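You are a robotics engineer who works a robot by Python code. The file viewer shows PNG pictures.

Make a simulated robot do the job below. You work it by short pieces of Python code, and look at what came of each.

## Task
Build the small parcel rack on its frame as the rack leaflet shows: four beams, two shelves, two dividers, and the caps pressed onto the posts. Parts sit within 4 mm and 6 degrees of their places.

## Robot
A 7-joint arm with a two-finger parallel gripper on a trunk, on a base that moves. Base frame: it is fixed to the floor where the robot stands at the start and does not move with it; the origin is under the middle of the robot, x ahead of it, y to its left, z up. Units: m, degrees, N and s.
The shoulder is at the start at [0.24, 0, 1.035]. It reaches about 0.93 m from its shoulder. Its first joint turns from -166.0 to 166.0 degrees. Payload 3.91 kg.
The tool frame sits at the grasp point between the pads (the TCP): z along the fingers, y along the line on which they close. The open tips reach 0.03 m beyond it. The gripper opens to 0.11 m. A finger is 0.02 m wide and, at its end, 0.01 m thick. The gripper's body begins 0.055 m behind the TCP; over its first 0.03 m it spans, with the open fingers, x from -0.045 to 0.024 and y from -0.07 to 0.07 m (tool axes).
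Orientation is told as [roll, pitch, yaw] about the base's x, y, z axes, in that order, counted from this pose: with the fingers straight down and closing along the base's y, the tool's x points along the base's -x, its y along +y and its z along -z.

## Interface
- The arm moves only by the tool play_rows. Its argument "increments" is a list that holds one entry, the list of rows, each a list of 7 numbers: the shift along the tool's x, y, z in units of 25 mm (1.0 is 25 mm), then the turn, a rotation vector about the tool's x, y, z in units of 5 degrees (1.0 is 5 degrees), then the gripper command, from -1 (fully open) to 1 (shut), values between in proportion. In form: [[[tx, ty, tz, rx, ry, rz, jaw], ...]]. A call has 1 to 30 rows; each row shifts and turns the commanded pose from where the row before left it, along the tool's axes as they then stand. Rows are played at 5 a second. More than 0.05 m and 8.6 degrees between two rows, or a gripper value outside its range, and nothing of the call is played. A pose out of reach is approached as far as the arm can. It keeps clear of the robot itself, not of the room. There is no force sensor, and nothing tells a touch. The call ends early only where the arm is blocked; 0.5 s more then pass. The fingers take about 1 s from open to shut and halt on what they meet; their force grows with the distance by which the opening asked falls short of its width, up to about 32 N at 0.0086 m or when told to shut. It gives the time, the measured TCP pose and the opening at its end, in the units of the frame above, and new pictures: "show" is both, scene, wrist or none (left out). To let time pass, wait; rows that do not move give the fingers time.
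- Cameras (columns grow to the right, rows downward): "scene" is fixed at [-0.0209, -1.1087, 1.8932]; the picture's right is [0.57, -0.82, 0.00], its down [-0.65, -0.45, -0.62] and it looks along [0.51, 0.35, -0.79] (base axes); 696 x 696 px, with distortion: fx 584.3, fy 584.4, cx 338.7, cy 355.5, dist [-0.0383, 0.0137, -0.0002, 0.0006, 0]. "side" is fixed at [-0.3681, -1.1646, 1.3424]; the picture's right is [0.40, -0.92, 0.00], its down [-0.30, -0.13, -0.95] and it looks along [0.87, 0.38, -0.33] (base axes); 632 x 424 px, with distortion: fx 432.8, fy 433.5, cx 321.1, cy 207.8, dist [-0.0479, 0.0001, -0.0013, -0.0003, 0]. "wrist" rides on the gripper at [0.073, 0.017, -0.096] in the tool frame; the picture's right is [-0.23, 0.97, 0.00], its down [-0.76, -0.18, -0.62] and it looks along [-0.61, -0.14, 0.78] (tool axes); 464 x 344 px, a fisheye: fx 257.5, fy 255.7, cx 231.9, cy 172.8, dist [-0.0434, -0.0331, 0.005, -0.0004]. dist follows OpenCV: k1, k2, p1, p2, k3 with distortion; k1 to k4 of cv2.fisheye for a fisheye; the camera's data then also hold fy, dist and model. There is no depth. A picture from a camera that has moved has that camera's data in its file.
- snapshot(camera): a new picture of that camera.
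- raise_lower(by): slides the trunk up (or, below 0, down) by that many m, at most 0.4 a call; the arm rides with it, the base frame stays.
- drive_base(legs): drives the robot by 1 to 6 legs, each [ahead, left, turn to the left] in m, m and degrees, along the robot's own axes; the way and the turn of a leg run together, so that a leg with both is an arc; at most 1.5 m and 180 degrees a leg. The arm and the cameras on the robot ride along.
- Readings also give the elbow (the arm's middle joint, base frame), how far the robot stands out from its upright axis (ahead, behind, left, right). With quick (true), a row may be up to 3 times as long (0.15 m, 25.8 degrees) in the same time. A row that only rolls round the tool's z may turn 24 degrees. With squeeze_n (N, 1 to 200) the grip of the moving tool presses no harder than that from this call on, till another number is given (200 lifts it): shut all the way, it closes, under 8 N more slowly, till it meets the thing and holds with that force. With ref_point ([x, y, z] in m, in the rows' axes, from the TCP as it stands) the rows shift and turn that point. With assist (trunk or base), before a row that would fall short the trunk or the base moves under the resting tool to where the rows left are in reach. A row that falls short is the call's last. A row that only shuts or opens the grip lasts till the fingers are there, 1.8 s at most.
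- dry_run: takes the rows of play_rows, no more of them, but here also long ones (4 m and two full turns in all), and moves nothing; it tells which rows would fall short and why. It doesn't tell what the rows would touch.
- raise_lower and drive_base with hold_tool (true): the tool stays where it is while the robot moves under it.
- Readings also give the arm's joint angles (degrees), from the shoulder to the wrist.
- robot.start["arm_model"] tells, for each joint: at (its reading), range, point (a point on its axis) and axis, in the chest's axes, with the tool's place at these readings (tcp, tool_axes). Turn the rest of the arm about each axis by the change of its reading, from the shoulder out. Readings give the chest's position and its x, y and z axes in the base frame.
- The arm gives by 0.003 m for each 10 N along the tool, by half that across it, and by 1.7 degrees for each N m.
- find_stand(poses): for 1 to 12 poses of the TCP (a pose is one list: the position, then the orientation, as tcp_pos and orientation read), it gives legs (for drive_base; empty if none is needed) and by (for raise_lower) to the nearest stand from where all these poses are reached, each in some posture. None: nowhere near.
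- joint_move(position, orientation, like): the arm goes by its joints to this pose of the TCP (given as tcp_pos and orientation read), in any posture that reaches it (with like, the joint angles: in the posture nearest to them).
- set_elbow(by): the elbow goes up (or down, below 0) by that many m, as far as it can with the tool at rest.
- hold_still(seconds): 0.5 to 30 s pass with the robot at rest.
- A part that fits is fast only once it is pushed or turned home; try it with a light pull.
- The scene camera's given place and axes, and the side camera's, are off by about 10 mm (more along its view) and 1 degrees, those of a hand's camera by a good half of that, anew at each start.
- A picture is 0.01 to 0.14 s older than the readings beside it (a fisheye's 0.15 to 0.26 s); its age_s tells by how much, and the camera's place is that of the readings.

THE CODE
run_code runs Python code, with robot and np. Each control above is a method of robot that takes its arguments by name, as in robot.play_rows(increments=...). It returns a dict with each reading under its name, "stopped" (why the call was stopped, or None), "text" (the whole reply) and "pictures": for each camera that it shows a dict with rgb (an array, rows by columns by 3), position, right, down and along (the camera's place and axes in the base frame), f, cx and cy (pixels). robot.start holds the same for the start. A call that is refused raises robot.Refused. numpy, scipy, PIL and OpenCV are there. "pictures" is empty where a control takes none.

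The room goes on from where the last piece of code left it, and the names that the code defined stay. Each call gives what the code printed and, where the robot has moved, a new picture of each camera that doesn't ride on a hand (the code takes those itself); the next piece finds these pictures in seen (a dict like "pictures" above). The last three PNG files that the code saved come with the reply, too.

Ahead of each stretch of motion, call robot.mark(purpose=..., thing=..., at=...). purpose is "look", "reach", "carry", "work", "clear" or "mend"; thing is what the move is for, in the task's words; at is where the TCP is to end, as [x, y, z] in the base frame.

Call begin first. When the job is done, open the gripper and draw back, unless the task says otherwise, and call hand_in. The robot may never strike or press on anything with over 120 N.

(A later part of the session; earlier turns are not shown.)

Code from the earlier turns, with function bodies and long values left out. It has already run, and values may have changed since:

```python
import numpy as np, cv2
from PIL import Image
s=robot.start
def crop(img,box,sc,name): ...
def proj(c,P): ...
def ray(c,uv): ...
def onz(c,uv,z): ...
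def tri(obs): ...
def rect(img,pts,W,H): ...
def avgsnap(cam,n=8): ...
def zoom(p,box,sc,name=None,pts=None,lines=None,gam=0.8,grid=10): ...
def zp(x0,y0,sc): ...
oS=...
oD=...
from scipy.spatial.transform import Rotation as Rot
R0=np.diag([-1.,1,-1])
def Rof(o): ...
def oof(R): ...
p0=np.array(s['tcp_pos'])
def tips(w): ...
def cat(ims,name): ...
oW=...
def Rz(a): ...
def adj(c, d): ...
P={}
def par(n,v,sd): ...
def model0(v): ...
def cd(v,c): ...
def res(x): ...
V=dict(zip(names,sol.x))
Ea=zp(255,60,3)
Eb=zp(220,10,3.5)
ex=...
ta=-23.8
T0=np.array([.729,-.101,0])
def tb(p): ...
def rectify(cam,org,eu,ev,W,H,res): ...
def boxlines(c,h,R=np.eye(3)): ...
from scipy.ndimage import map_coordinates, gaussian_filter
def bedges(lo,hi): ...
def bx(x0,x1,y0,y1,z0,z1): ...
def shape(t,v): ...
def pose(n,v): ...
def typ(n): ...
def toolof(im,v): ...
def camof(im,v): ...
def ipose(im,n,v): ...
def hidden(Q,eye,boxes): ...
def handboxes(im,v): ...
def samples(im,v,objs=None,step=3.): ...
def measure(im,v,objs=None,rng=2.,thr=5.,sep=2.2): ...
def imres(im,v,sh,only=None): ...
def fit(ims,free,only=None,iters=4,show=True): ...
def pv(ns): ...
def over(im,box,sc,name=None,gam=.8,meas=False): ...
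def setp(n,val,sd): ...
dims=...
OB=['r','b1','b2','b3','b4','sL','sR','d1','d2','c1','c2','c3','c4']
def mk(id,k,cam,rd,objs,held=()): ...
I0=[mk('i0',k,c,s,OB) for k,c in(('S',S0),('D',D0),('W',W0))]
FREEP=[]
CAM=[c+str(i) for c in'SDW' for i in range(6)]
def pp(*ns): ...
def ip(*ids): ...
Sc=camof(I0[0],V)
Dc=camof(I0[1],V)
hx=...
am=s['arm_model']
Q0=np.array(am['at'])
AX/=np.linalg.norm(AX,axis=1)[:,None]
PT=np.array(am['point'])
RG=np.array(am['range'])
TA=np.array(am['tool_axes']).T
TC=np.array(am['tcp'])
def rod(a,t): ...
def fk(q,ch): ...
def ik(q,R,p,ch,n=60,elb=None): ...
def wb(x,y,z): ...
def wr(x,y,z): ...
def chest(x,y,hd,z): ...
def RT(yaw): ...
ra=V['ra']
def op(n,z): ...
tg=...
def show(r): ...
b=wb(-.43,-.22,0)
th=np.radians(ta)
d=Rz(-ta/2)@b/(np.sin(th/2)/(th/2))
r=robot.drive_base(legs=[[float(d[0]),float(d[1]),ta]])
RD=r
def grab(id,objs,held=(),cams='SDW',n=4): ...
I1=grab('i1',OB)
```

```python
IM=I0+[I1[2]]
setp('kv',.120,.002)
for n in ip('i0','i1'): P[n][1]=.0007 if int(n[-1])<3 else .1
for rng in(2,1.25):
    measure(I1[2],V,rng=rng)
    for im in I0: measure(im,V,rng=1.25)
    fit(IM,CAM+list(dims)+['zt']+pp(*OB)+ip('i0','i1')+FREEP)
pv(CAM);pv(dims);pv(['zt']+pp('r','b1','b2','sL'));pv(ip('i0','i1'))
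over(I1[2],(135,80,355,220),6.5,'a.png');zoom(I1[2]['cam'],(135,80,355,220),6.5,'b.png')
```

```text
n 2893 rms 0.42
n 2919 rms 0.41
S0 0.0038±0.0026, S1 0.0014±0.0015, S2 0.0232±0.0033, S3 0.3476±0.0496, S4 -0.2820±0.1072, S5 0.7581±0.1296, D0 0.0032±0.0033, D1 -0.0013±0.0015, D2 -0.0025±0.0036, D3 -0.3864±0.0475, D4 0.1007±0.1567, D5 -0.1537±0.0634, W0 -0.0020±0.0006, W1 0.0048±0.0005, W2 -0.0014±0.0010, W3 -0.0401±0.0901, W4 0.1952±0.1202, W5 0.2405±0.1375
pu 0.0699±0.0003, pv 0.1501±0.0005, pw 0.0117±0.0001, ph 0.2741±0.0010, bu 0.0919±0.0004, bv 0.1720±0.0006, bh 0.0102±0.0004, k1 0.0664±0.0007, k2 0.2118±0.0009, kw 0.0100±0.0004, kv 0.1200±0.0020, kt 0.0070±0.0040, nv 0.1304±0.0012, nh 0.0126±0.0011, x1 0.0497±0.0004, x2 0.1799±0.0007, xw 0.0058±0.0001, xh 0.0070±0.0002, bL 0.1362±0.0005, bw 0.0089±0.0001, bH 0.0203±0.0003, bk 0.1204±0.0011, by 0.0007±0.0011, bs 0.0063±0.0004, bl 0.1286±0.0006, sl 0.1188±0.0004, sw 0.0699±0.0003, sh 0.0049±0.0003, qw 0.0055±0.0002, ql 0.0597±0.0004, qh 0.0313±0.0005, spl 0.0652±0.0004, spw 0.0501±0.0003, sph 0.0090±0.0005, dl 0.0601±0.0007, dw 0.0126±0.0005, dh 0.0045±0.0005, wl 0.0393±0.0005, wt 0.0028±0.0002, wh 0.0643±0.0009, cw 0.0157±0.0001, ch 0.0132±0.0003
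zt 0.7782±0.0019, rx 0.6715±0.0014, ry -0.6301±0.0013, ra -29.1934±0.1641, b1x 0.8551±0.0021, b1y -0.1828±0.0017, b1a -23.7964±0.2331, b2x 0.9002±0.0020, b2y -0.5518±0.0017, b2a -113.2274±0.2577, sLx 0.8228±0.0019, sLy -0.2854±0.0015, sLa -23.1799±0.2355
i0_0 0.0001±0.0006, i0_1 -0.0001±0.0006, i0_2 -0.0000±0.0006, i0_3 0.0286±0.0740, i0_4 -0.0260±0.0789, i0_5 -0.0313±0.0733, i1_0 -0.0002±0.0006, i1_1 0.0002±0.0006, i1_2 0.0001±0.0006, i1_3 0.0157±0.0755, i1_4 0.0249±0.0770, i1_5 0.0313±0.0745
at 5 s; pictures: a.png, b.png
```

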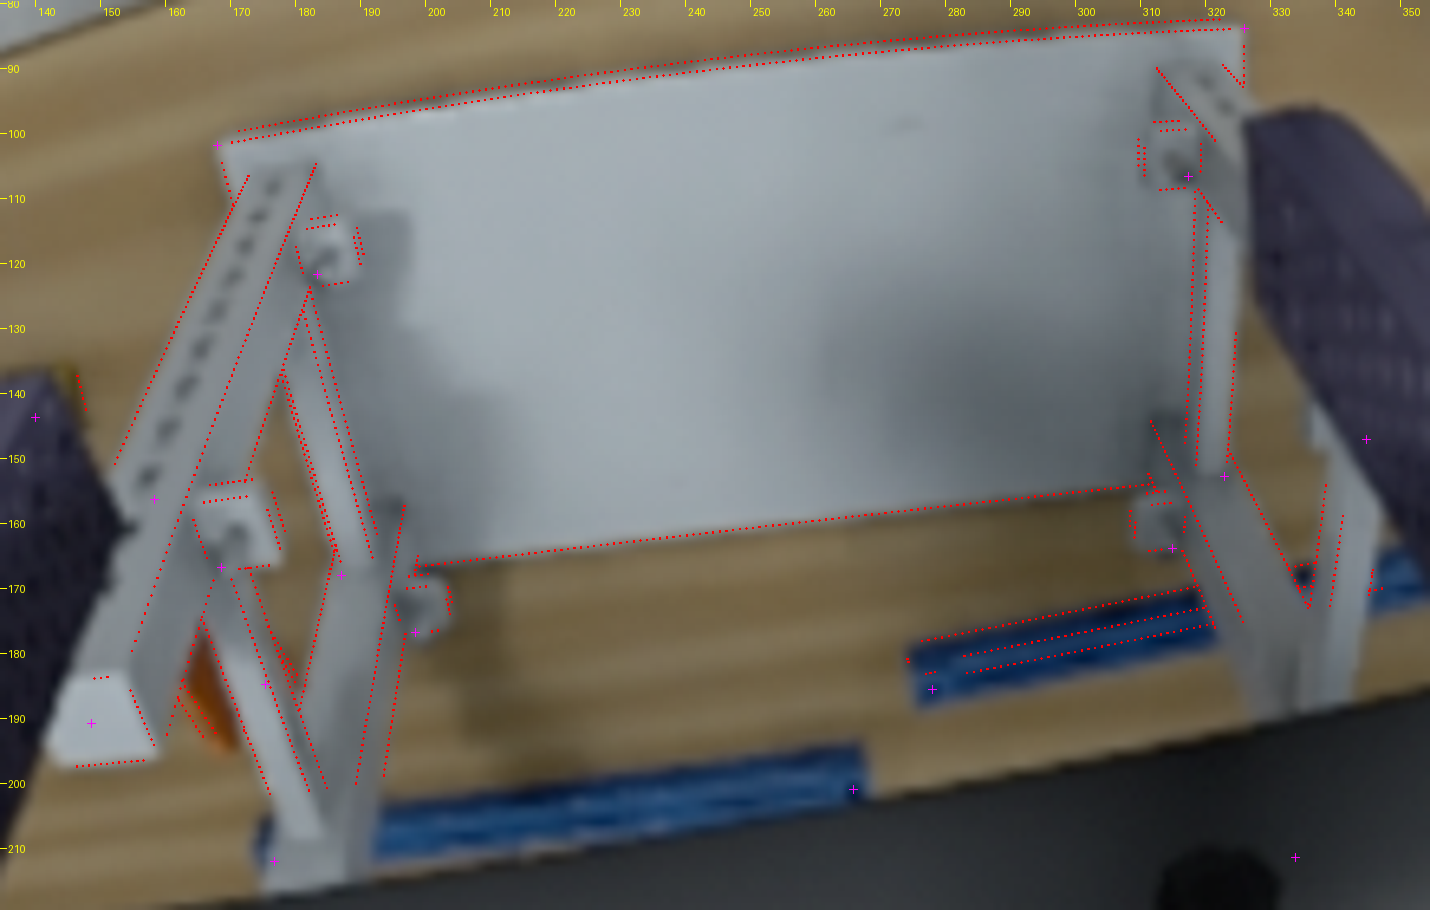

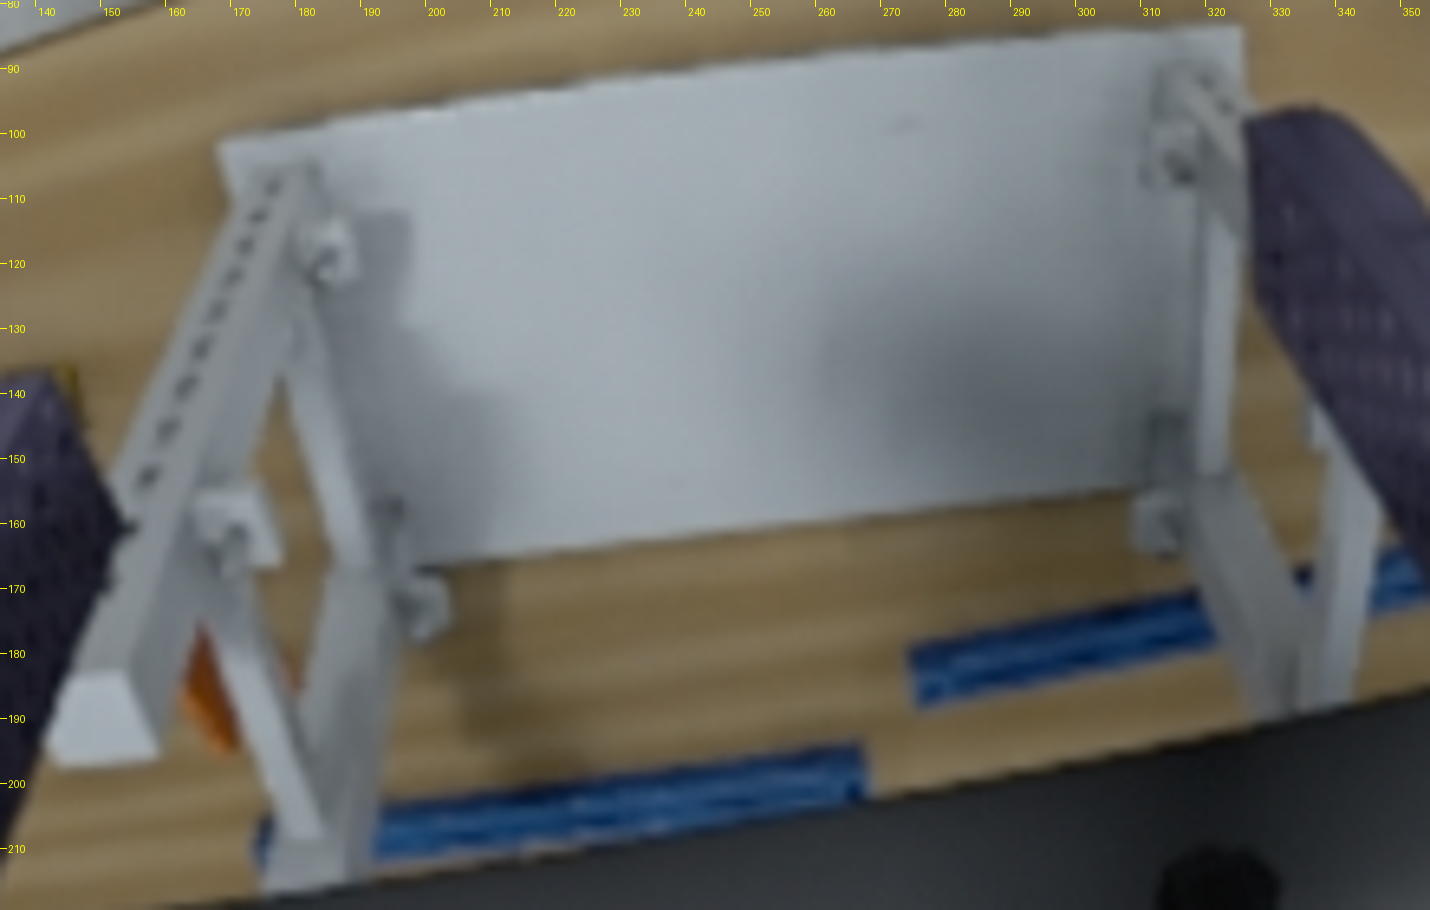

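```python
src2='''
from scipy.spatial.transform import Slerp
def jw(w): return float(np.clip(1-w/.055,-1,1))
def plan(wps,v=.04,vend=.008,acc=.012,rot=8.,start=None):
    """wps: dicts p,R,w(opening),r(blend radius),v(speed on the leg to it). Returns poses per row."""
    st=start or CMD
    W=[dict(p=st['p'],R=st['R'],w=st['w'])]
    for w in wps:
        w=dict(w);w.setdefault('R',W[-1]['R']);w.setdefault('w',W[-1]['w']);w['p']=np.array(w['p'],float);W.append(w)
    n=len(W)-1;L=[]
    for a,b in zip(W,W[1:]):
        L.append(max(np.linalg.norm(b['p']-a['p']),Rot.from_matrix(a['R'].T@b['R']).magnitude()*.1,1e-5))
    S=np.r_[0,np.cumsum(L)];sl=Slerp(S,Rot.from_matrix([w['R'] for w in W]))
    def lin(s):
        s=float(np.clip(s,0,S[-1]));return np.array([np.interp(s,S,[w['p'][i] for w in W]) for i in range(3)]),sl(s)
    rad=[0]+[min(W[i].get('r',.03),L[i-1]*(.5 if i>1 else .9),L[i]*(.5 if i<n-1 else .9)) for i in range(1,n)]+[0]
    def at(s):
        for i in range(1,n):
            if abs(s-S[i])<rad[i]:
                t=(s-S[i]+rad[i])/(2*rad[i]);(a,Ra),(b,Rb),(c,Rc)=lin(S[i]-rad[i]),lin(S[i]),lin(S[i]+rad[i])
                rv=(1-t)**2*(Rb.inv()*Ra).as_rotvec()+t*t*(Rb.inv()*Rc).as_rotvec()
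                return (1-t)**2*a+2*t*(1-t)*b+t*t*c,Rb*Rot.from_rotvec(rv)
        return lin(s)
    ss=np.linspace(0,S[-1],max(60,int(S[-1]/.002)));ps=[at(s) for s in ss]
    dp=np.array([np.linalg.norm(b[0]-a[0]) for a,b in zip(ps,ps[1:])]);dr=np.degrees([(a[1].inv()*b[1]).magnitude() for a,b in zip(ps,ps[1:])])
    de=np.maximum(np.maximum(dp,dr/rot*v),1e-9)
    leg=np.clip(np.searchsorted(S,(ss[1:]+ss[:-1])/2),1,n);vm=np.array([W[i].get('v',v) for i in leg],float)
    vm[-1]=min(vm[-1],vend);vm[0]=min(vm[0],max(vend,acc))
    for i in range(1,len(vm)): vm[i]=min(vm[i],np.sqrt(vm[i-1]**2+2*acc*de[i]))
    for i in range(len(vm)-2,-1,-1): vm[i]=min(vm[i],np.sqrt(vm[i+1]**2+2*acc*de[i]))
    T=np.r_[0,np.cumsum(de/vm)];N=max(1,int(np.ceil(T[-1]-1e-6)));out=[]
    for s in np.interp(np.arange(1,N+1)/N*T[-1],T,ss):
        p,R=at(s);out.append(dict(p=p,R=R.as_matrix(),w=float(np.interp(s,S,[w['w'] for w in W]))))
    return out
def rows(poses,start=None):
    c=start or CMD;o=[]
    for q in poses:
        o.append([float(x) for x in np.r_[c['R'].T@(q['p']-c['p'])/.025,np.degrees(Rot.from_matrix(c['R'].T@q['R']).as_rotvec())/5,jw(q['w'])]]);c=q
    return o
LOG=[]
def play(poses,**kw):
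    global RD,CMD
    nch=int(np.ceil(len(poses)/30));sz=int(np.ceil(len(poses)/nch))
    for i in range(0,len(poses),sz):
        ch=poses[i:i+sz];r=robot.play_rows(increments=[rows(ch)],**kw);RD=r;CMD=dict(ch[-1])
        e=np.array(r['tcp_pos'])-CMD['p'];er=np.degrees(Rot.from_matrix(Rof(r['orientation'])@CMD['R'].T).as_rotvec())
        LOG.append((dict(CMD),r))
        print('rows',len(ch),'t',r['t'],'stopped',r['stopped'],'tcp',r['tcp_pos'],r['orientation'],'w',r['grip_width'],'| err mm',(e*1000).round(1),'deg',er.round(2),'| q',r['joint angles'],'elbow(bench)',tb(r['elbow']).round(3),'chest z',r['chest position'][2])
        if r['stopped'] or np.linalg.norm(e)>.008: print(r['text']);return False
    return True
def grip(w,**kw): return play([dict(CMD,w=w)],**kw)
def world(skip=(),objs=None):
    Rb=Rz(ta);o=[('bench',Rb,T0)+bx(0,.52,-1.13,0,.70,V['zt']),('cubby',Rb,T0)+bx(.419,.56,-1.09,-.04,.953,1.14),('duct',Rb,T0)+bx(.448,.56,-1.09,-.04,.875,.96),('ledge',Rb,T0)+bx(.311,.56,-1.3,.09,1.134,1.163),('wall',Rb,T0)+bx(.53,.6,-1.5,.5,0,2)]
    for a,b in((-.25,-.1),(-.512,-.36),(-.775,-.617),(-1.033,-.878)): o.append(('box',Rb,T0)+bx(.414,.46,a,b,.876,.955))
    o.append(('leaflets',Rb@Rot.from_euler('y',30,degrees=True).as_matrix(),wb(.32,0,1.16))+bx(0,.02,-1.3,.09,0,.3))
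    for n in (objs or OB):
        if n in skip: continue
        R,t=pose(n,V);o+=[(n,R,t,lo,hi) for lo,hi in shape(typ(n),V)[0]]
    return o
def surf(lo,hi,st=.008):
    g=[np.linspace(lo[i],hi[i],max(2,int((hi[i]-lo[i])/st)+2)) for i in range(3)];Q=np.stack(np.meshgrid(*g),-1).reshape(-1,3)
    return Q[((Q==lo)|(Q==hi)).any(1)]
def sdf(Q,R,t,lo,hi):
    q=np.abs((Q-t)@R-(lo+hi)/2)-(hi-lo)/2
    return np.linalg.norm(np.maximum(q,0),axis=1)+np.minimum(q.max(1),0)
BODY=np.r_[surf(*bx(-.04,.024,-.055,.055,-.105,-.055)),surf(*bx(.03,.097,-.003,.04,-.125,-.082))]
def fingers(w):
    w=w/2;return np.concatenate([surf(*bx(-.01,.01,s*w,s*(w+t),a,b),st=.006) for s in(-1,1) for t,a,b in((.01,.005,.03),(.016,-.055,.005))])
def curchest(): return np.array(RD['chest axes']).T,np.array(RD['chest position'])
def check(poses,held=None,skip=(),q=None,ch=None,minw=0,verbose=True):
    Wd=world(skip=tuple(skip)+((held[0],) if held else ()));q=np.array(RD['joint angles']) if q is None else q;ch=ch or curchest();best={};emax=0;qs=[]
    if held:
        n,Rh,th=held;HP=np.concatenate([surf(lo,hi,.006) for lo,hi in shape(typ(n),V)[0]])@Rh.T+th
    for i,c in enumerate(poses):
        q,e,pt=ik(q,c['R'],c['p'],ch);emax=max(emax,e);qs.append(q);l=np.linspace(0,1,25)[:,None]
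        G={'fingers':(fingers(max(c['w'],minw))@c['R'].T+c['p'],0),'body':(BODY@c['R'].T+c['p'],0),'wrist':(c['p']-c['R'][:,2]*(.12+.085*l),.043),'forearm':(pt[5]+(pt[3]-pt[5])*l,.043),'elbow':(pt[3][None],.06),'upper':(pt[1]+(pt[3]-pt[1])*l,.05)}
        if held: G['held']=(HP@c['R'].T+c['p'],0)
        for g,(Q,r) in G.items():
            cen=Q.mean(0)[None];rr=np.linalg.norm(Q-cen,axis=1).max()+r
            for nm,R,t,lo,hi in Wd:
                if sdf(cen,R,t,lo,hi)[0]-rr>.04: continue
                d=sdf(Q,R,t,lo,hi).min()-r
                if d<best.get((g,nm),(.04,))[0]: best[(g,nm)]=(d,i)
    qs=np.array(qs)
    if verbose:
        print('rows',len(poses),'ik err %.4f'%emax,'q end',q.round(),'min',qs.min(0).round(),'max',qs.max(0).round(),'elbow',tb(pt[3]).round(2))
        print('  clear mm:',', '.join('%s-%s %.0f@%d'%(g,n,d*1000,i) for (g,n),(d,i) in sorted(best.items(),key=lambda x:x[1][0])))
    return q
def dry(poses):
    for i in range(0,1):
        ps=poses if len(poses)<=30 else [poses[j] for j in np.linspace(0,len(poses)-1,30).round().astype(int)]
        print('dry:',robot.dry_run(increments=[rows(ps)])['text'])
def opos(n,x,y,z): R,t=pose(n,V);return R@[x,y,z]+t
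'''
open('lib2.py','w').write(src2);exec(src2)
for k,x,sd in(('pv',.15,.0002),('pu',.07,.0002),('nv',.1286,.0003),('kv',.1205,.0005)): setp(k,x,sd)
fit(IM,CAM+list(dims)+['zt']+pp(*OB)+ip('i0','i1')+FREEP)
CMD=dict(p=np.array(RD['tcp_pos']),R=Rof([0,0,-23.95]),w=.11)
Rg=RT(V['b1a'])
pl=plan([dict(p=wb(.04,-.27,1.15),r=.12,w=.08),dict(p=opos('b1',-.085,0,.165),R=Rg,w=.045)])
q=check(pl);dry(pl)
pl2=plan([dict(p=opos('b1',0,0,.08),r=.04),dict(p=opos('b1',0,0,.033))],start=pl[-1]);q=check(pl2,q=q)
```

```text
n 2919 rms 0.41
rows 17 ik err 0.0000 q end [-105.   67.   82.  138.  100.  112.  151.] min [-105.   67.   46.  125.   52.  104.   54.] max [ -9. 109.  82. 147. 100. 115. 151.] elbow [-0.25  0.11  1.02]
  clear mm: 
dry: every row is in reach
rows 7 ik err 0.0000 q end [-96.  60.  97. 121. 119.  99. 156.] min [-104.   60.   83.  121.  102.   99.  151.] max [-96.  66.  97. 137. 119. 111. 156.] elbow [-0.19  0.09  0.97]
  clear mm: fingers-bench 3@6, fingers-sL 5@6, fingers-b1 14@5
at 5 s; pictures: scene, side
```

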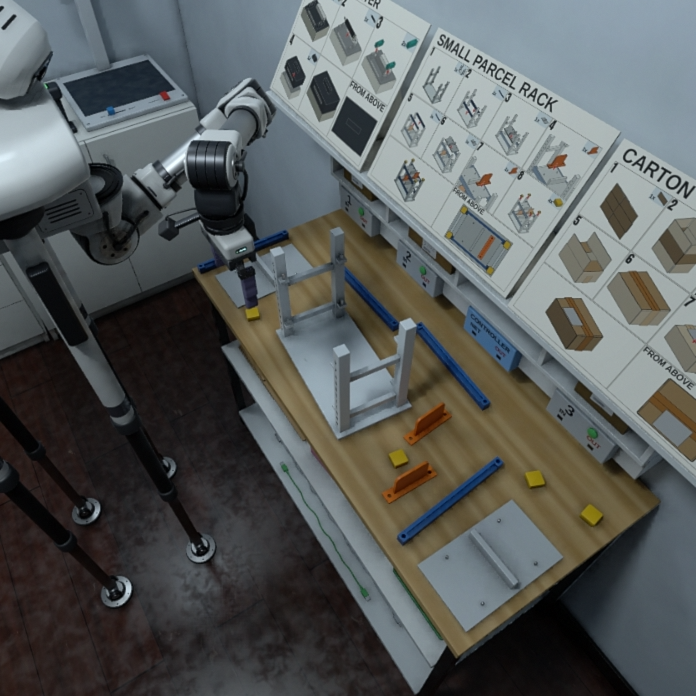

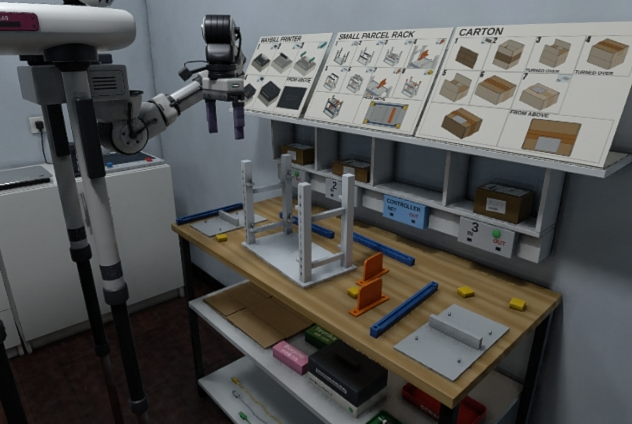

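```python
pl=plan([dict(p=wb(.075,-.30,1.17),r=.12,w=.08),dict(p=opos('b1',-.08,0,.16),R=Rg,w=.038)])
q=check(pl)
robot.mark(purpose='reach',thing='left beam',at=opos('b1',0,0,.033).round(4).tolist())
play(pl)
I2=grab('i2',OB)
over(I2[2],(0,0,464,260),3.2,'a.png')
```

```text
rows 17 ik err 0.0000 q end [-105.   66.   83.  137.  101.  112.  151.] min [-105.   66.   48.  125.   54.  104.   54.] max [ -9. 109.  83. 144. 101. 115. 151.] elbow [-0.24  0.11  1.02]
  clear mm: 
rows 17 t 9.0 stopped None tcp [0.7804, -0.1506, 0.9381] [-0.1, 0.0, -23.6] w 0.0378 | err mm [-1.4  0.1 -0.2] deg [-0.09  0.04  0.2 ] | q [-106.0, 85.1, 91.5, 137.5, 94.3, 92.5, 148.3] elbow(bench) [-0.258  0.134  1.13 ] chest z 1.161
mount [ 0.0731  0.0175 -0.0965] [-2.279e-01  9.737e-01  3.000e-04] [-0.6066 -0.1422  0.7821]
at 9 s; pictures: scene, side, a.png
```

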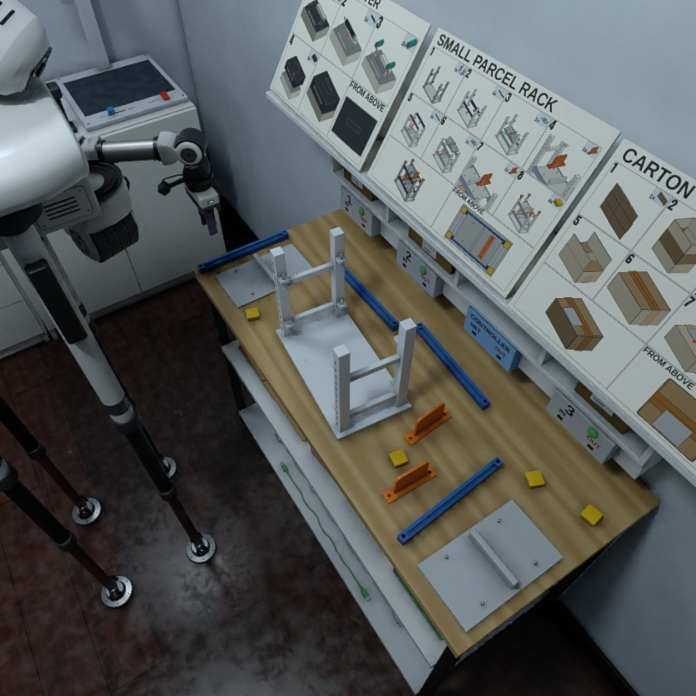

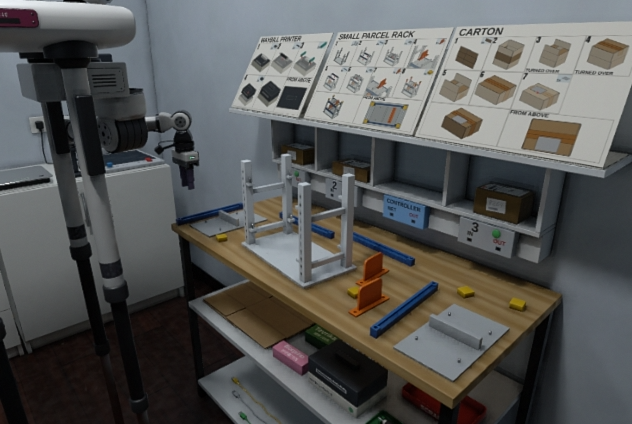

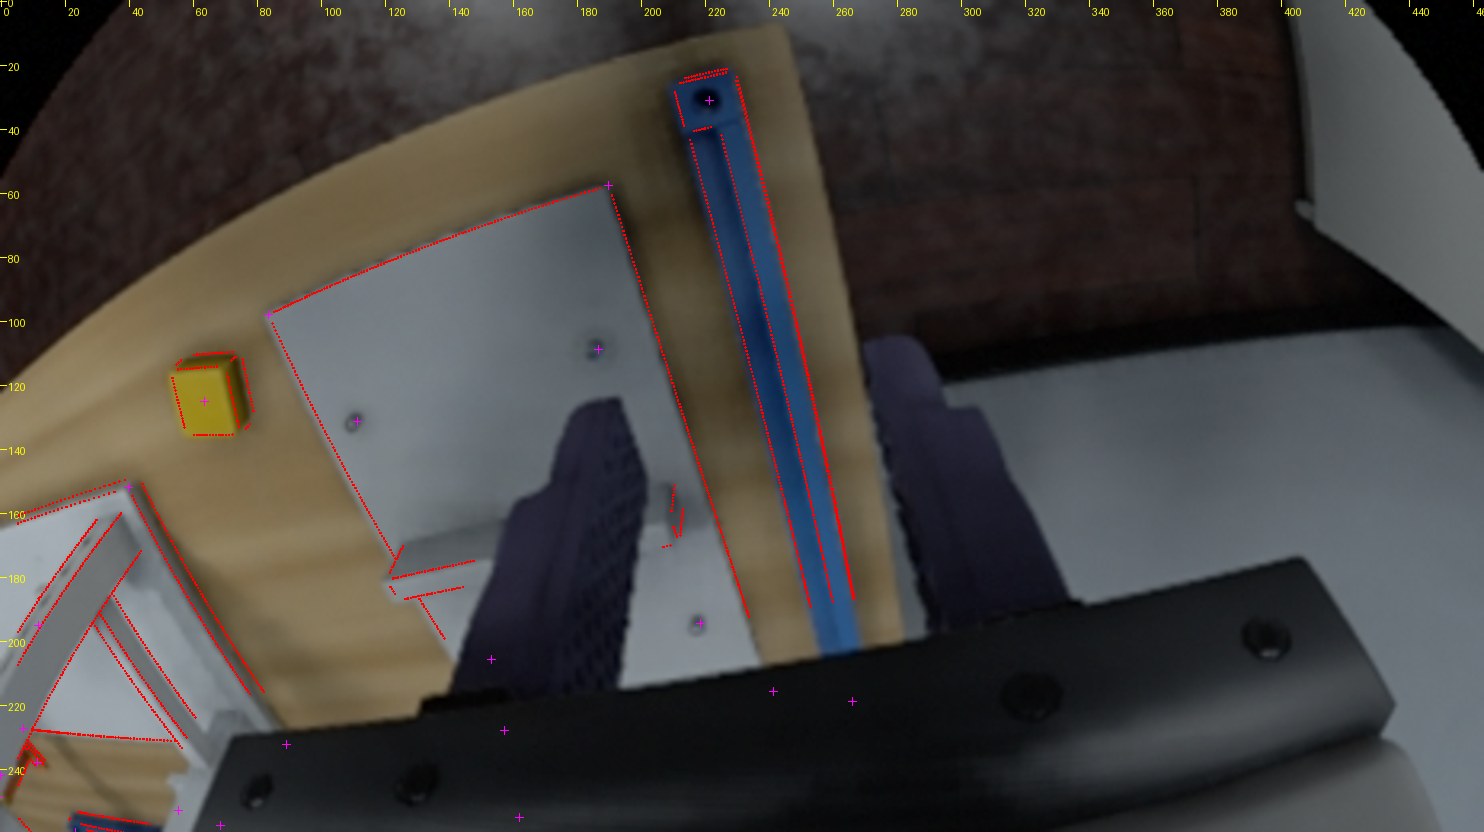

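```python
def blob(im,n,k,rad,sg=.3,dark=True):
    c=camof(im,V);R,t=ipose(im,n,V);u=proj(c,R@shape(typ(n),V)[2][k]+t)[0];g=im['cam']['rgb'].astype(float).max(2);u0=u.copy()
    for it in range(5):
        xx,yy=np.meshgrid(np.arange(-rad,rad+.01,.25),np.arange(-rad,rad+.01,.25));m=xx**2+yy**2<=rad**2
        val=map_coordinates(g,[u[1]+yy,u[0]+xx],order=1)*(1 if dark else -1);hi=np.percentile(val[m],80);lo=val[m].min()
        w=np.clip((hi-val)/(hi-lo)-.3,0,.4)*m;u=u+[(w*xx).sum()/w.sum(),(w*yy).sum()/w.sum()]
    im['pts'][(n,k)]=(u,sg);print(im['id'],im['k'],n,k,u.round(2),'moved',(u-u0).round(2));return u
blob(I2[2],'b1','h-',6.5)
IM.append(I2[2])
def IDS(): return sorted({im['id'] for im in IM})
for n in ip('i2'): P[n][1]=.0007 if int(n[-1])<3 else .1
for rng in(2,1.25):
    measure(I2[2],V,rng=rng)
    fit(IM,CAM+list(dims)+['zt']+pp(*OB)+ip(*IDS())+FREEP)
pv(CAM);pv(dims);pv(['zt']+pp('r','b1','b2','sL'));pv(ip('i2'))
cat([over(I2[2],(195,10,255,90),12,meas=True,gam=.6),zoom(I2[2]['cam'],(195,10,255,90),12,gam=.6)],'a.png')
c=camof(I2[2],V);R,p=toolof(I2[2],V)
zoom(c,(165,90,305,170),10,'b.png',pts=proj(c,tips(.0378)@R.T+p),gam=.6)
```

```text
i2 W b1 h- [220.61  30.43] moved [-0.6  -0.62]
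n 3356 rms 0.41
n 3354 rms 0.4
S0 0.0040±0.0019, S1 0.0008±0.0012, S2 0.0235±0.0015, S3 0.3328±0.0441, S4 -0.2918±0.0718, S5 0.7194±0.0840, D0 0.0039±0.0024, D1 -0.0020±0.0013, D2 -0.0018±0.0017, D3 -0.3910±0.0457, D4 0.0686±0.1031, D5 -0.1780±0.0471, W0 -0.0021±0.0006, W1 0.0046±0.0005, W2 -0.0010±0.0009, W3 -0.0728±0.0765, W4 0.1673±0.0852, W5 0.2064±0.0966
pu 0.0699±0.0001, pv 0.1499±0.0002, pw 0.0117±0.0001, ph 0.2738±0.0004, bu 0.0920±0.0002, bv 0.1720±0.0003, bh 0.0102±0.0003, k1 0.0662±0.0006, k2 0.2115±0.0006, kw 0.0100±0.0004, kv 0.1205±0.0005, kt 0.0070±0.0040, nv 0.1287±0.0003, nh 0.0137±0.0008, x1 0.0496±0.0003, x2 0.1797±0.0004, xw 0.0058±0.0001, xh 0.0070±0.0001, bL 0.1360±0.0003, bw 0.0089±0.0001, bH 0.0202±0.0003, bk 0.1200±0.0005, by 0.0011±0.0004, bs 0.0063±0.0004, bl 0.1286±0.0003, sl 0.1187±0.0002, sw 0.0698±0.0001, sh 0.0051±0.0002, qw 0.0056±0.0002, ql 0.0595±0.0002, qh 0.0318±0.0004, spl 0.0651±0.0003, spw 0.0500±0.0002, sph 0.0092±0.0004, dl 0.0600±0.0007, dw 0.0126±0.0005, dh 0.0046±0.0004, wl 0.0393±0.0004, wt 0.0028±0.0002, wh 0.0643±0.0008, cw 0.0157±0.0001, ch 0.0133±0.0002
zt 0.7791±0.0011, rx 0.6713±0.0009, ry -0.6302±0.0008, ra -29.1526±0.1030, b1x 0.8542±0.0009, b1y -0.1835±0.0009, b1a -23.7568±0.1538, b2x 0.8997±0.0010, b2y -0.5519±0.0010, b2a -113.1823±0.2257, sLx 0.8218±0.0008, sLy -0.2863±0.0008, sLa -23.2514±0.1472
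i2_0 0.0002±0.0006, i2_1 0.0001±0.0006, i2_2 -0.0007±0.0005, i2_3 -0.0039±0.0714, i2_4 0.0109±0.0866, i2_5 -0.0204±0.0660
at 9 s; pictures: a.png, b.png
```

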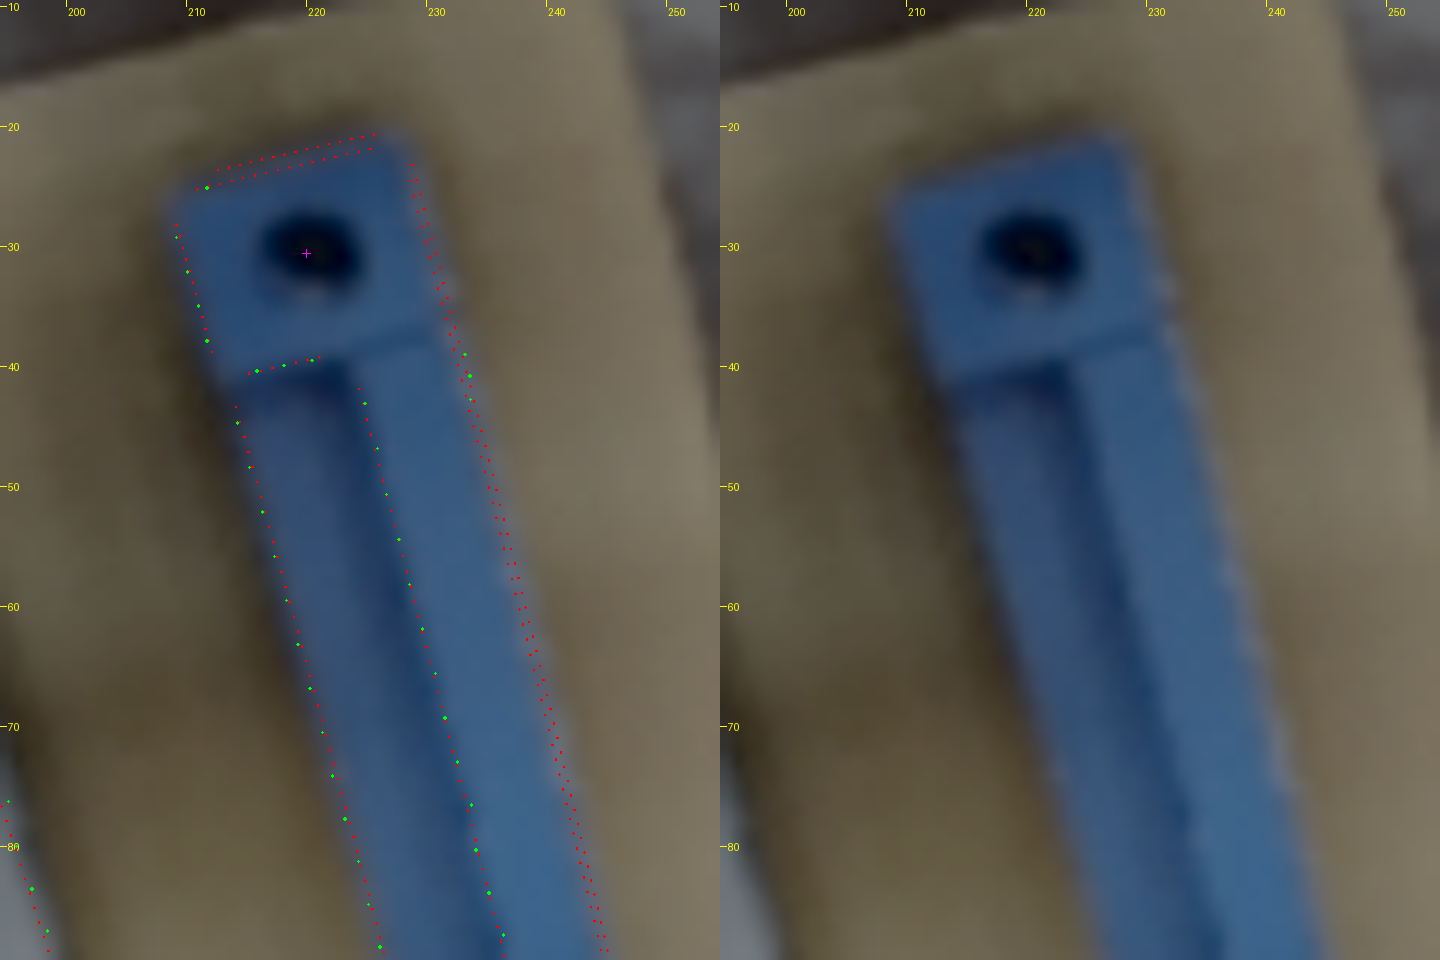

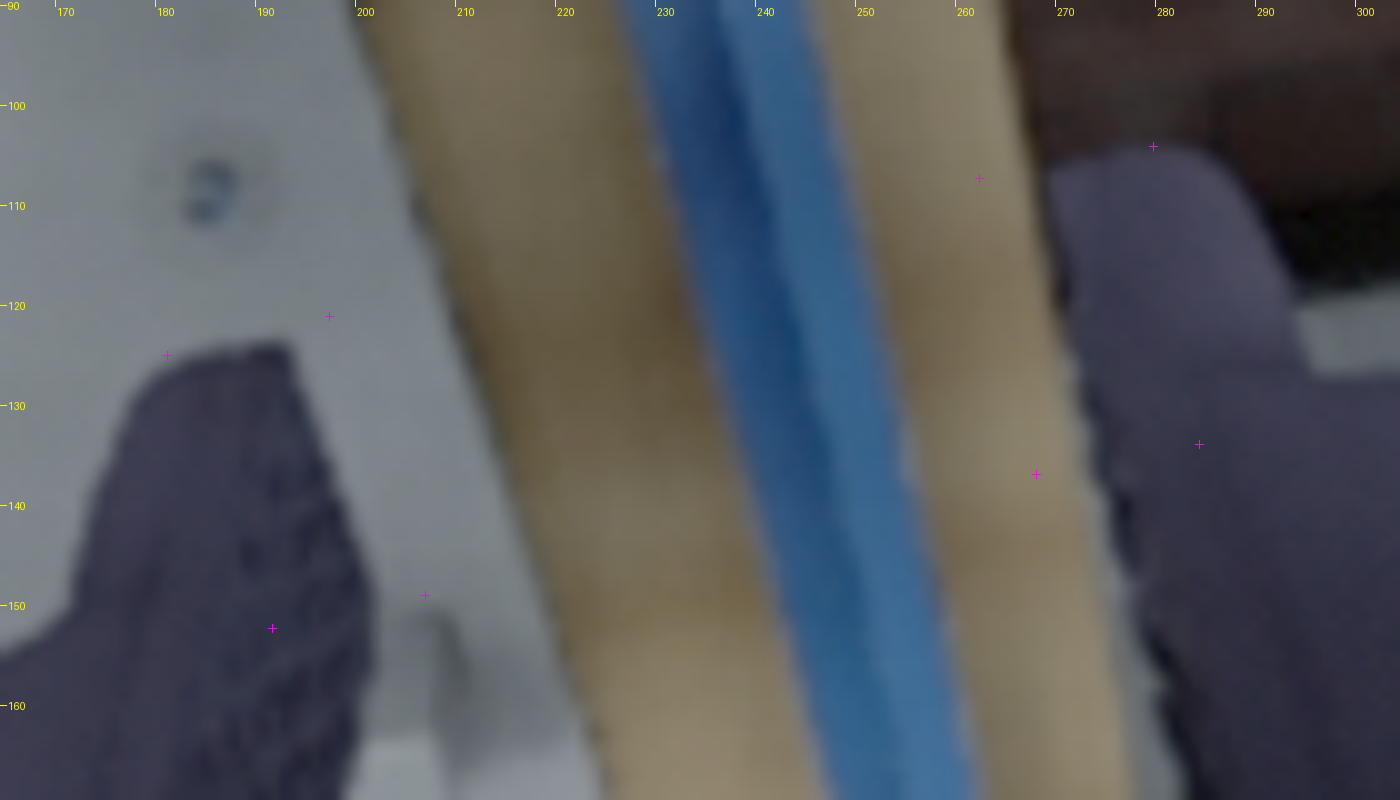

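```python
def tipview(im,half,sc,gam=.6):
    c=camof(im,V);R,p=toolof(im,V);u=proj(c,p+R@[0,0,0])[0].round().astype(int)
    w=im['w']/2;Ls=[proj(c,l) for s_ in(-1,1) for l in boxlines(p+R@[0,s_*(w+.005),.01],[.01,.005,.02],R)]
    b=(u[0]-half,u[1]-half,u[0]+half,u[1]+half);print(im['id'],im['k'],b)
    return zoom(c,b,sc,None,lines=Ls,gam=gam),zoom(c,b,sc,None,gam=gam)
def grid(rowsim,name):
    W=max(sum(i.width for i in r) for r in rowsim);H=sum(max(i.height for i in r) for r in rowsim);o=Image.new('RGB',(W,H));y=0
    for r in rowsim:
        x=0
        for i in r:o.paste(i,(x,y));x+=i.width
        y+=max(i.height for i in r)
    o.save(name)
a,b=tipview(I2[0],25,14);c,d=tipview(I2[1],25,14);grid([[a,b],[c,d]],'a.png')
a,b=tipview(I1[0],35,10);c,d=tipview(I1[1],35,10);grid([[a,b],[c,d]],'b.png')
c=camof(I2[2],V);R,p=toolof(I2[2],V)
def tray(im,uv):
    c=camof(im,V);R,p=toolof(im,V);return R.T@(c['position']-p),R.T@ray(c,uv)[0]
for im,uvs in((I0[2],[oW['f-+'],oW['f++'],oW['f--'],oW['f+-']]),(I2[2],[(193.3,123.5),(269.3,106.5),(201.8,149.5)])):
    for uv in uvs:
        o,d=tray(im,uv);print(o.round(4),(o+d*(.03-o[2])/d[2]).round(4))
```

```text
i2 S (np.int64(182), np.int64(193), np.int64(232), np.int64(243))
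i2 D (np.int64(162), np.int64(154), np.int64(212), np.int64(204))
i1 S (np.int64(197), np.int64(236), np.int64(267), np.int64(306))
i1 D (np.int64(189), np.int64(87), np.int64(259), np.int64(157))
[ 0.0701  0.015  -0.1018] [ 0.0092 -0.0556  0.03  ]
[ 0.0701  0.015  -0.1018] [0.0098 0.0562 0.03  ]
[ 0.0701  0.015  -0.1018] [-0.0091 -0.0553  0.03  ]
[ 0.0701  0.015  -0.1018] [-0.0096  0.0559  0.03  ]
[ 0.0701  0.015  -0.1018] [ 0.0091 -0.0217  0.03  ]
[ 0.0701  0.015  -0.1018] [0.0097 0.0228 0.03  ]
[ 0.0701  0.015  -0.1018] [-0.0095 -0.0221  0.03  ]
at 9 s; pictures: a.png, b.png
```

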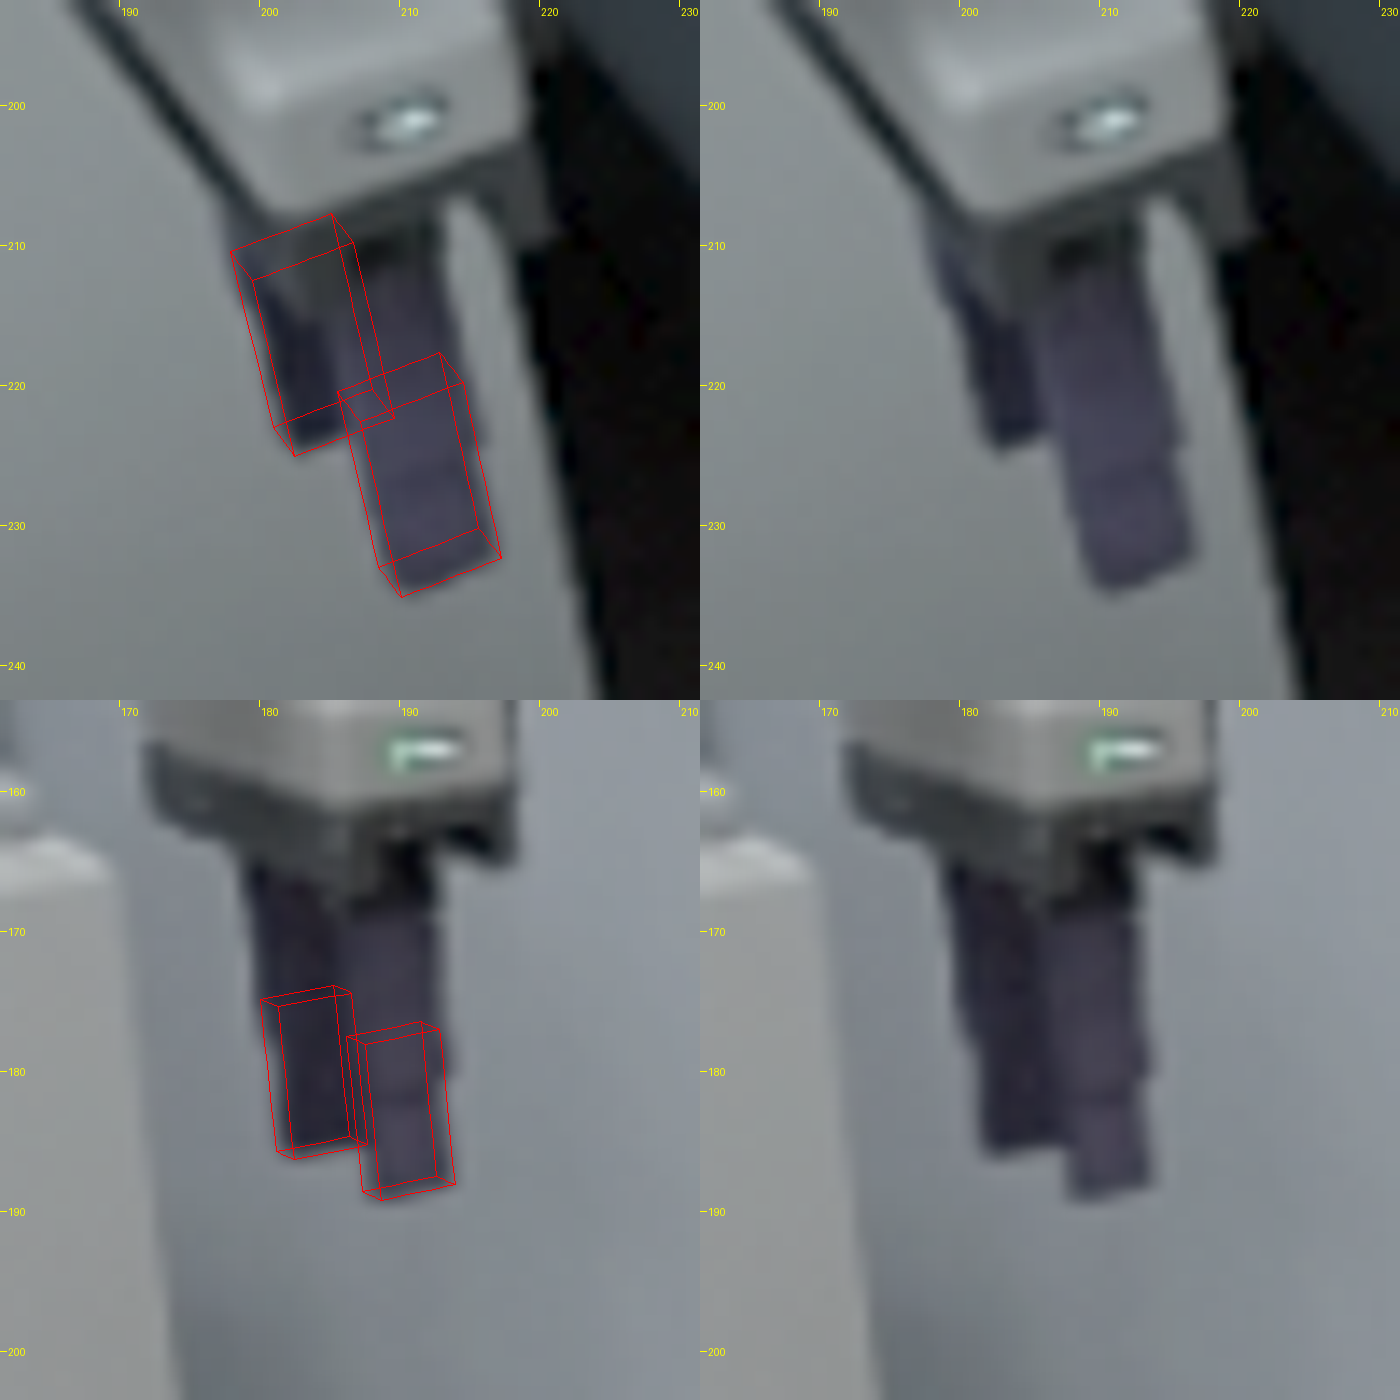

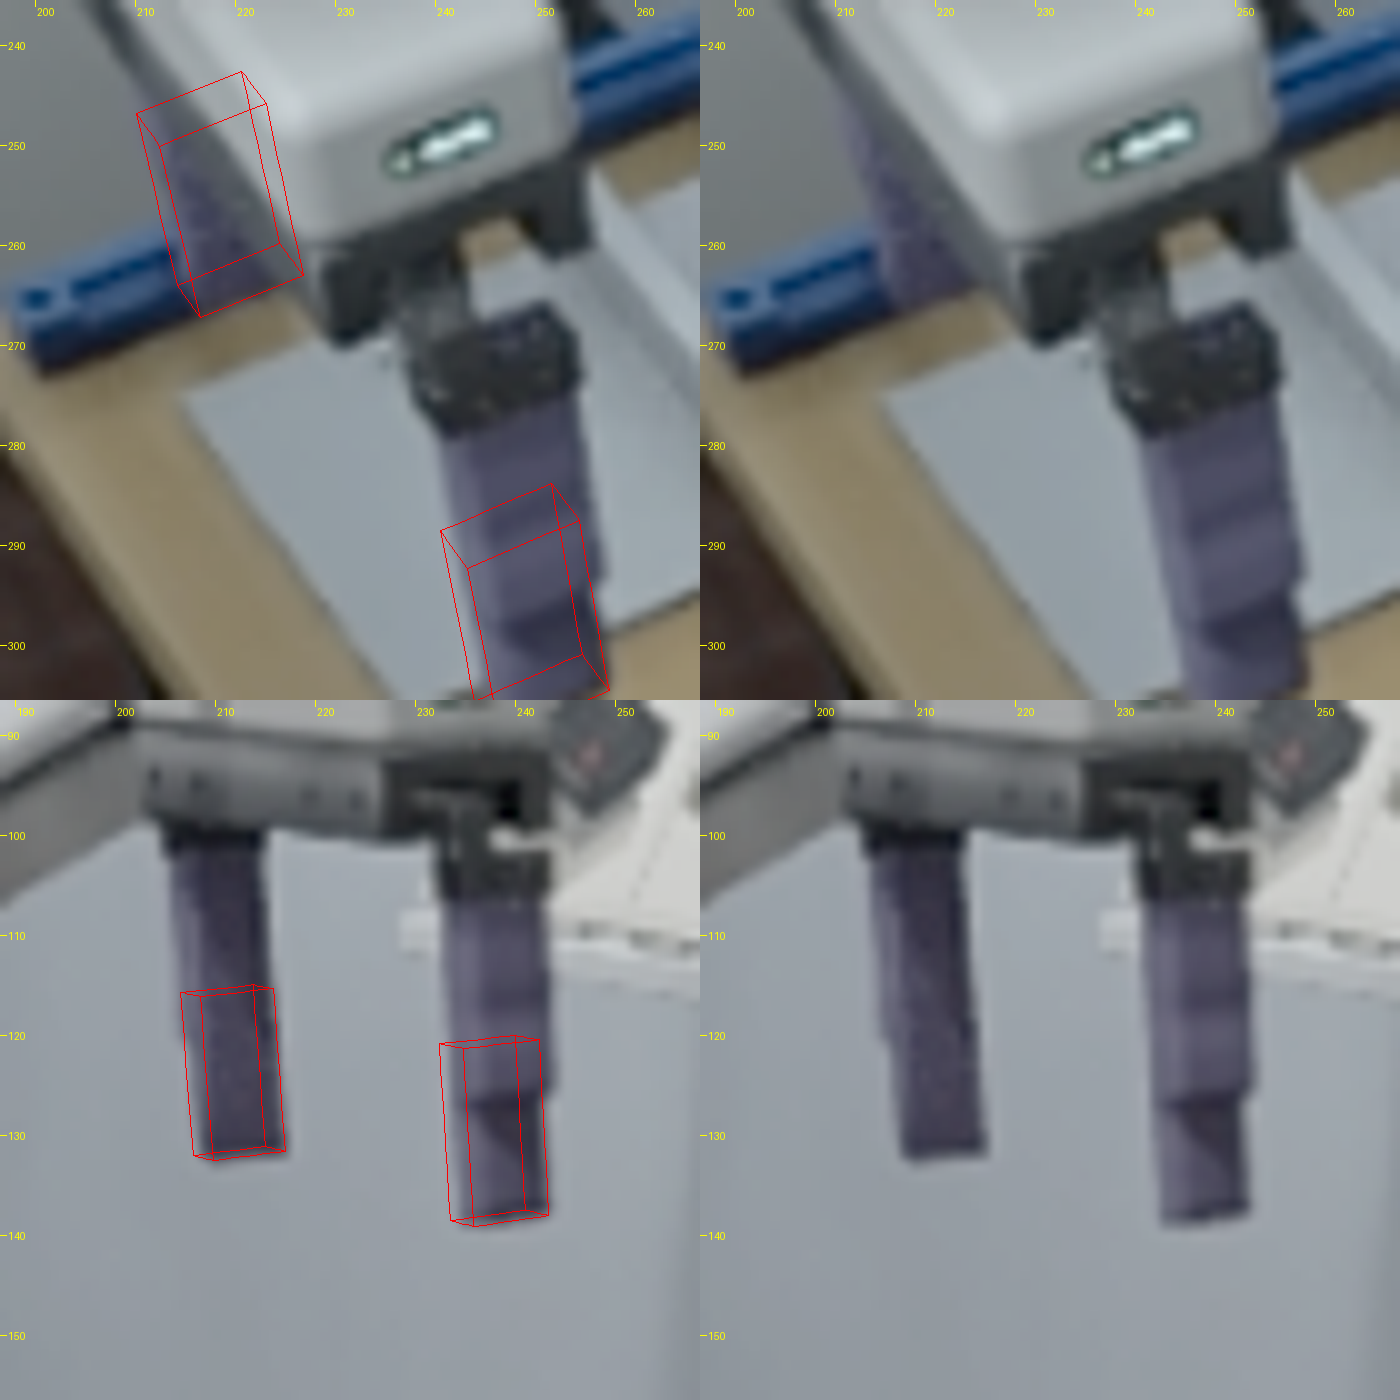

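```python
r=robot.snapshot(camera='wrist');w2=r['pictures']['wrist'];print({k:v for k,v in r.items() if k!='pictures'},w2['age_s'],w2['position'],I2[2]['cam']['position'])
dd=np.abs(w2['rgb'].astype(float)-I2[2]['cam']['rgb']).mean(2);print(dd.mean(),dd.max())
cat([zoom(w2,(150,90,350,230),4,gam=.5),zoom(np.clip(dd*15,0,255).astype(np.uint8)[...,None].repeat(3,2),(150,90,350,230),4)],'a.png')
c=camof(I2[2],V);R,p=toolof(I2[2],V)
Ls=[proj(c,[p+R@[sx*.0095,sy*.0189,z] for z in np.linspace(-.03,.03,10)]) for sx in(-1,1) for sy in(-1,1)]
zoom(c,(130,90,350,230),6.5,'b.png',lines=Ls,gam=.45)
c=camof(I1[2],V);R,p=toolof(I1[2],V)
Ls=[proj(c,[p+R@[sx*.0095,sy*.055,z] for z in np.linspace(-.03,.03,10)]) for sx in(-1,1) for sy in(-1,1)]
zoom(c,(70,80,430,240),4,'c.png',lines=Ls,gam=.45)
```

```text
{'stopped': None, 'text': 'taken', 'taken': ''} 0.189 [ 0.7205 -0.1052  1.0346] [ 0.7205 -0.1052  1.0346]
0.6671678695535952 3.6666666666666665
at 9 s; pictures: a.png, b.png, c.png
```

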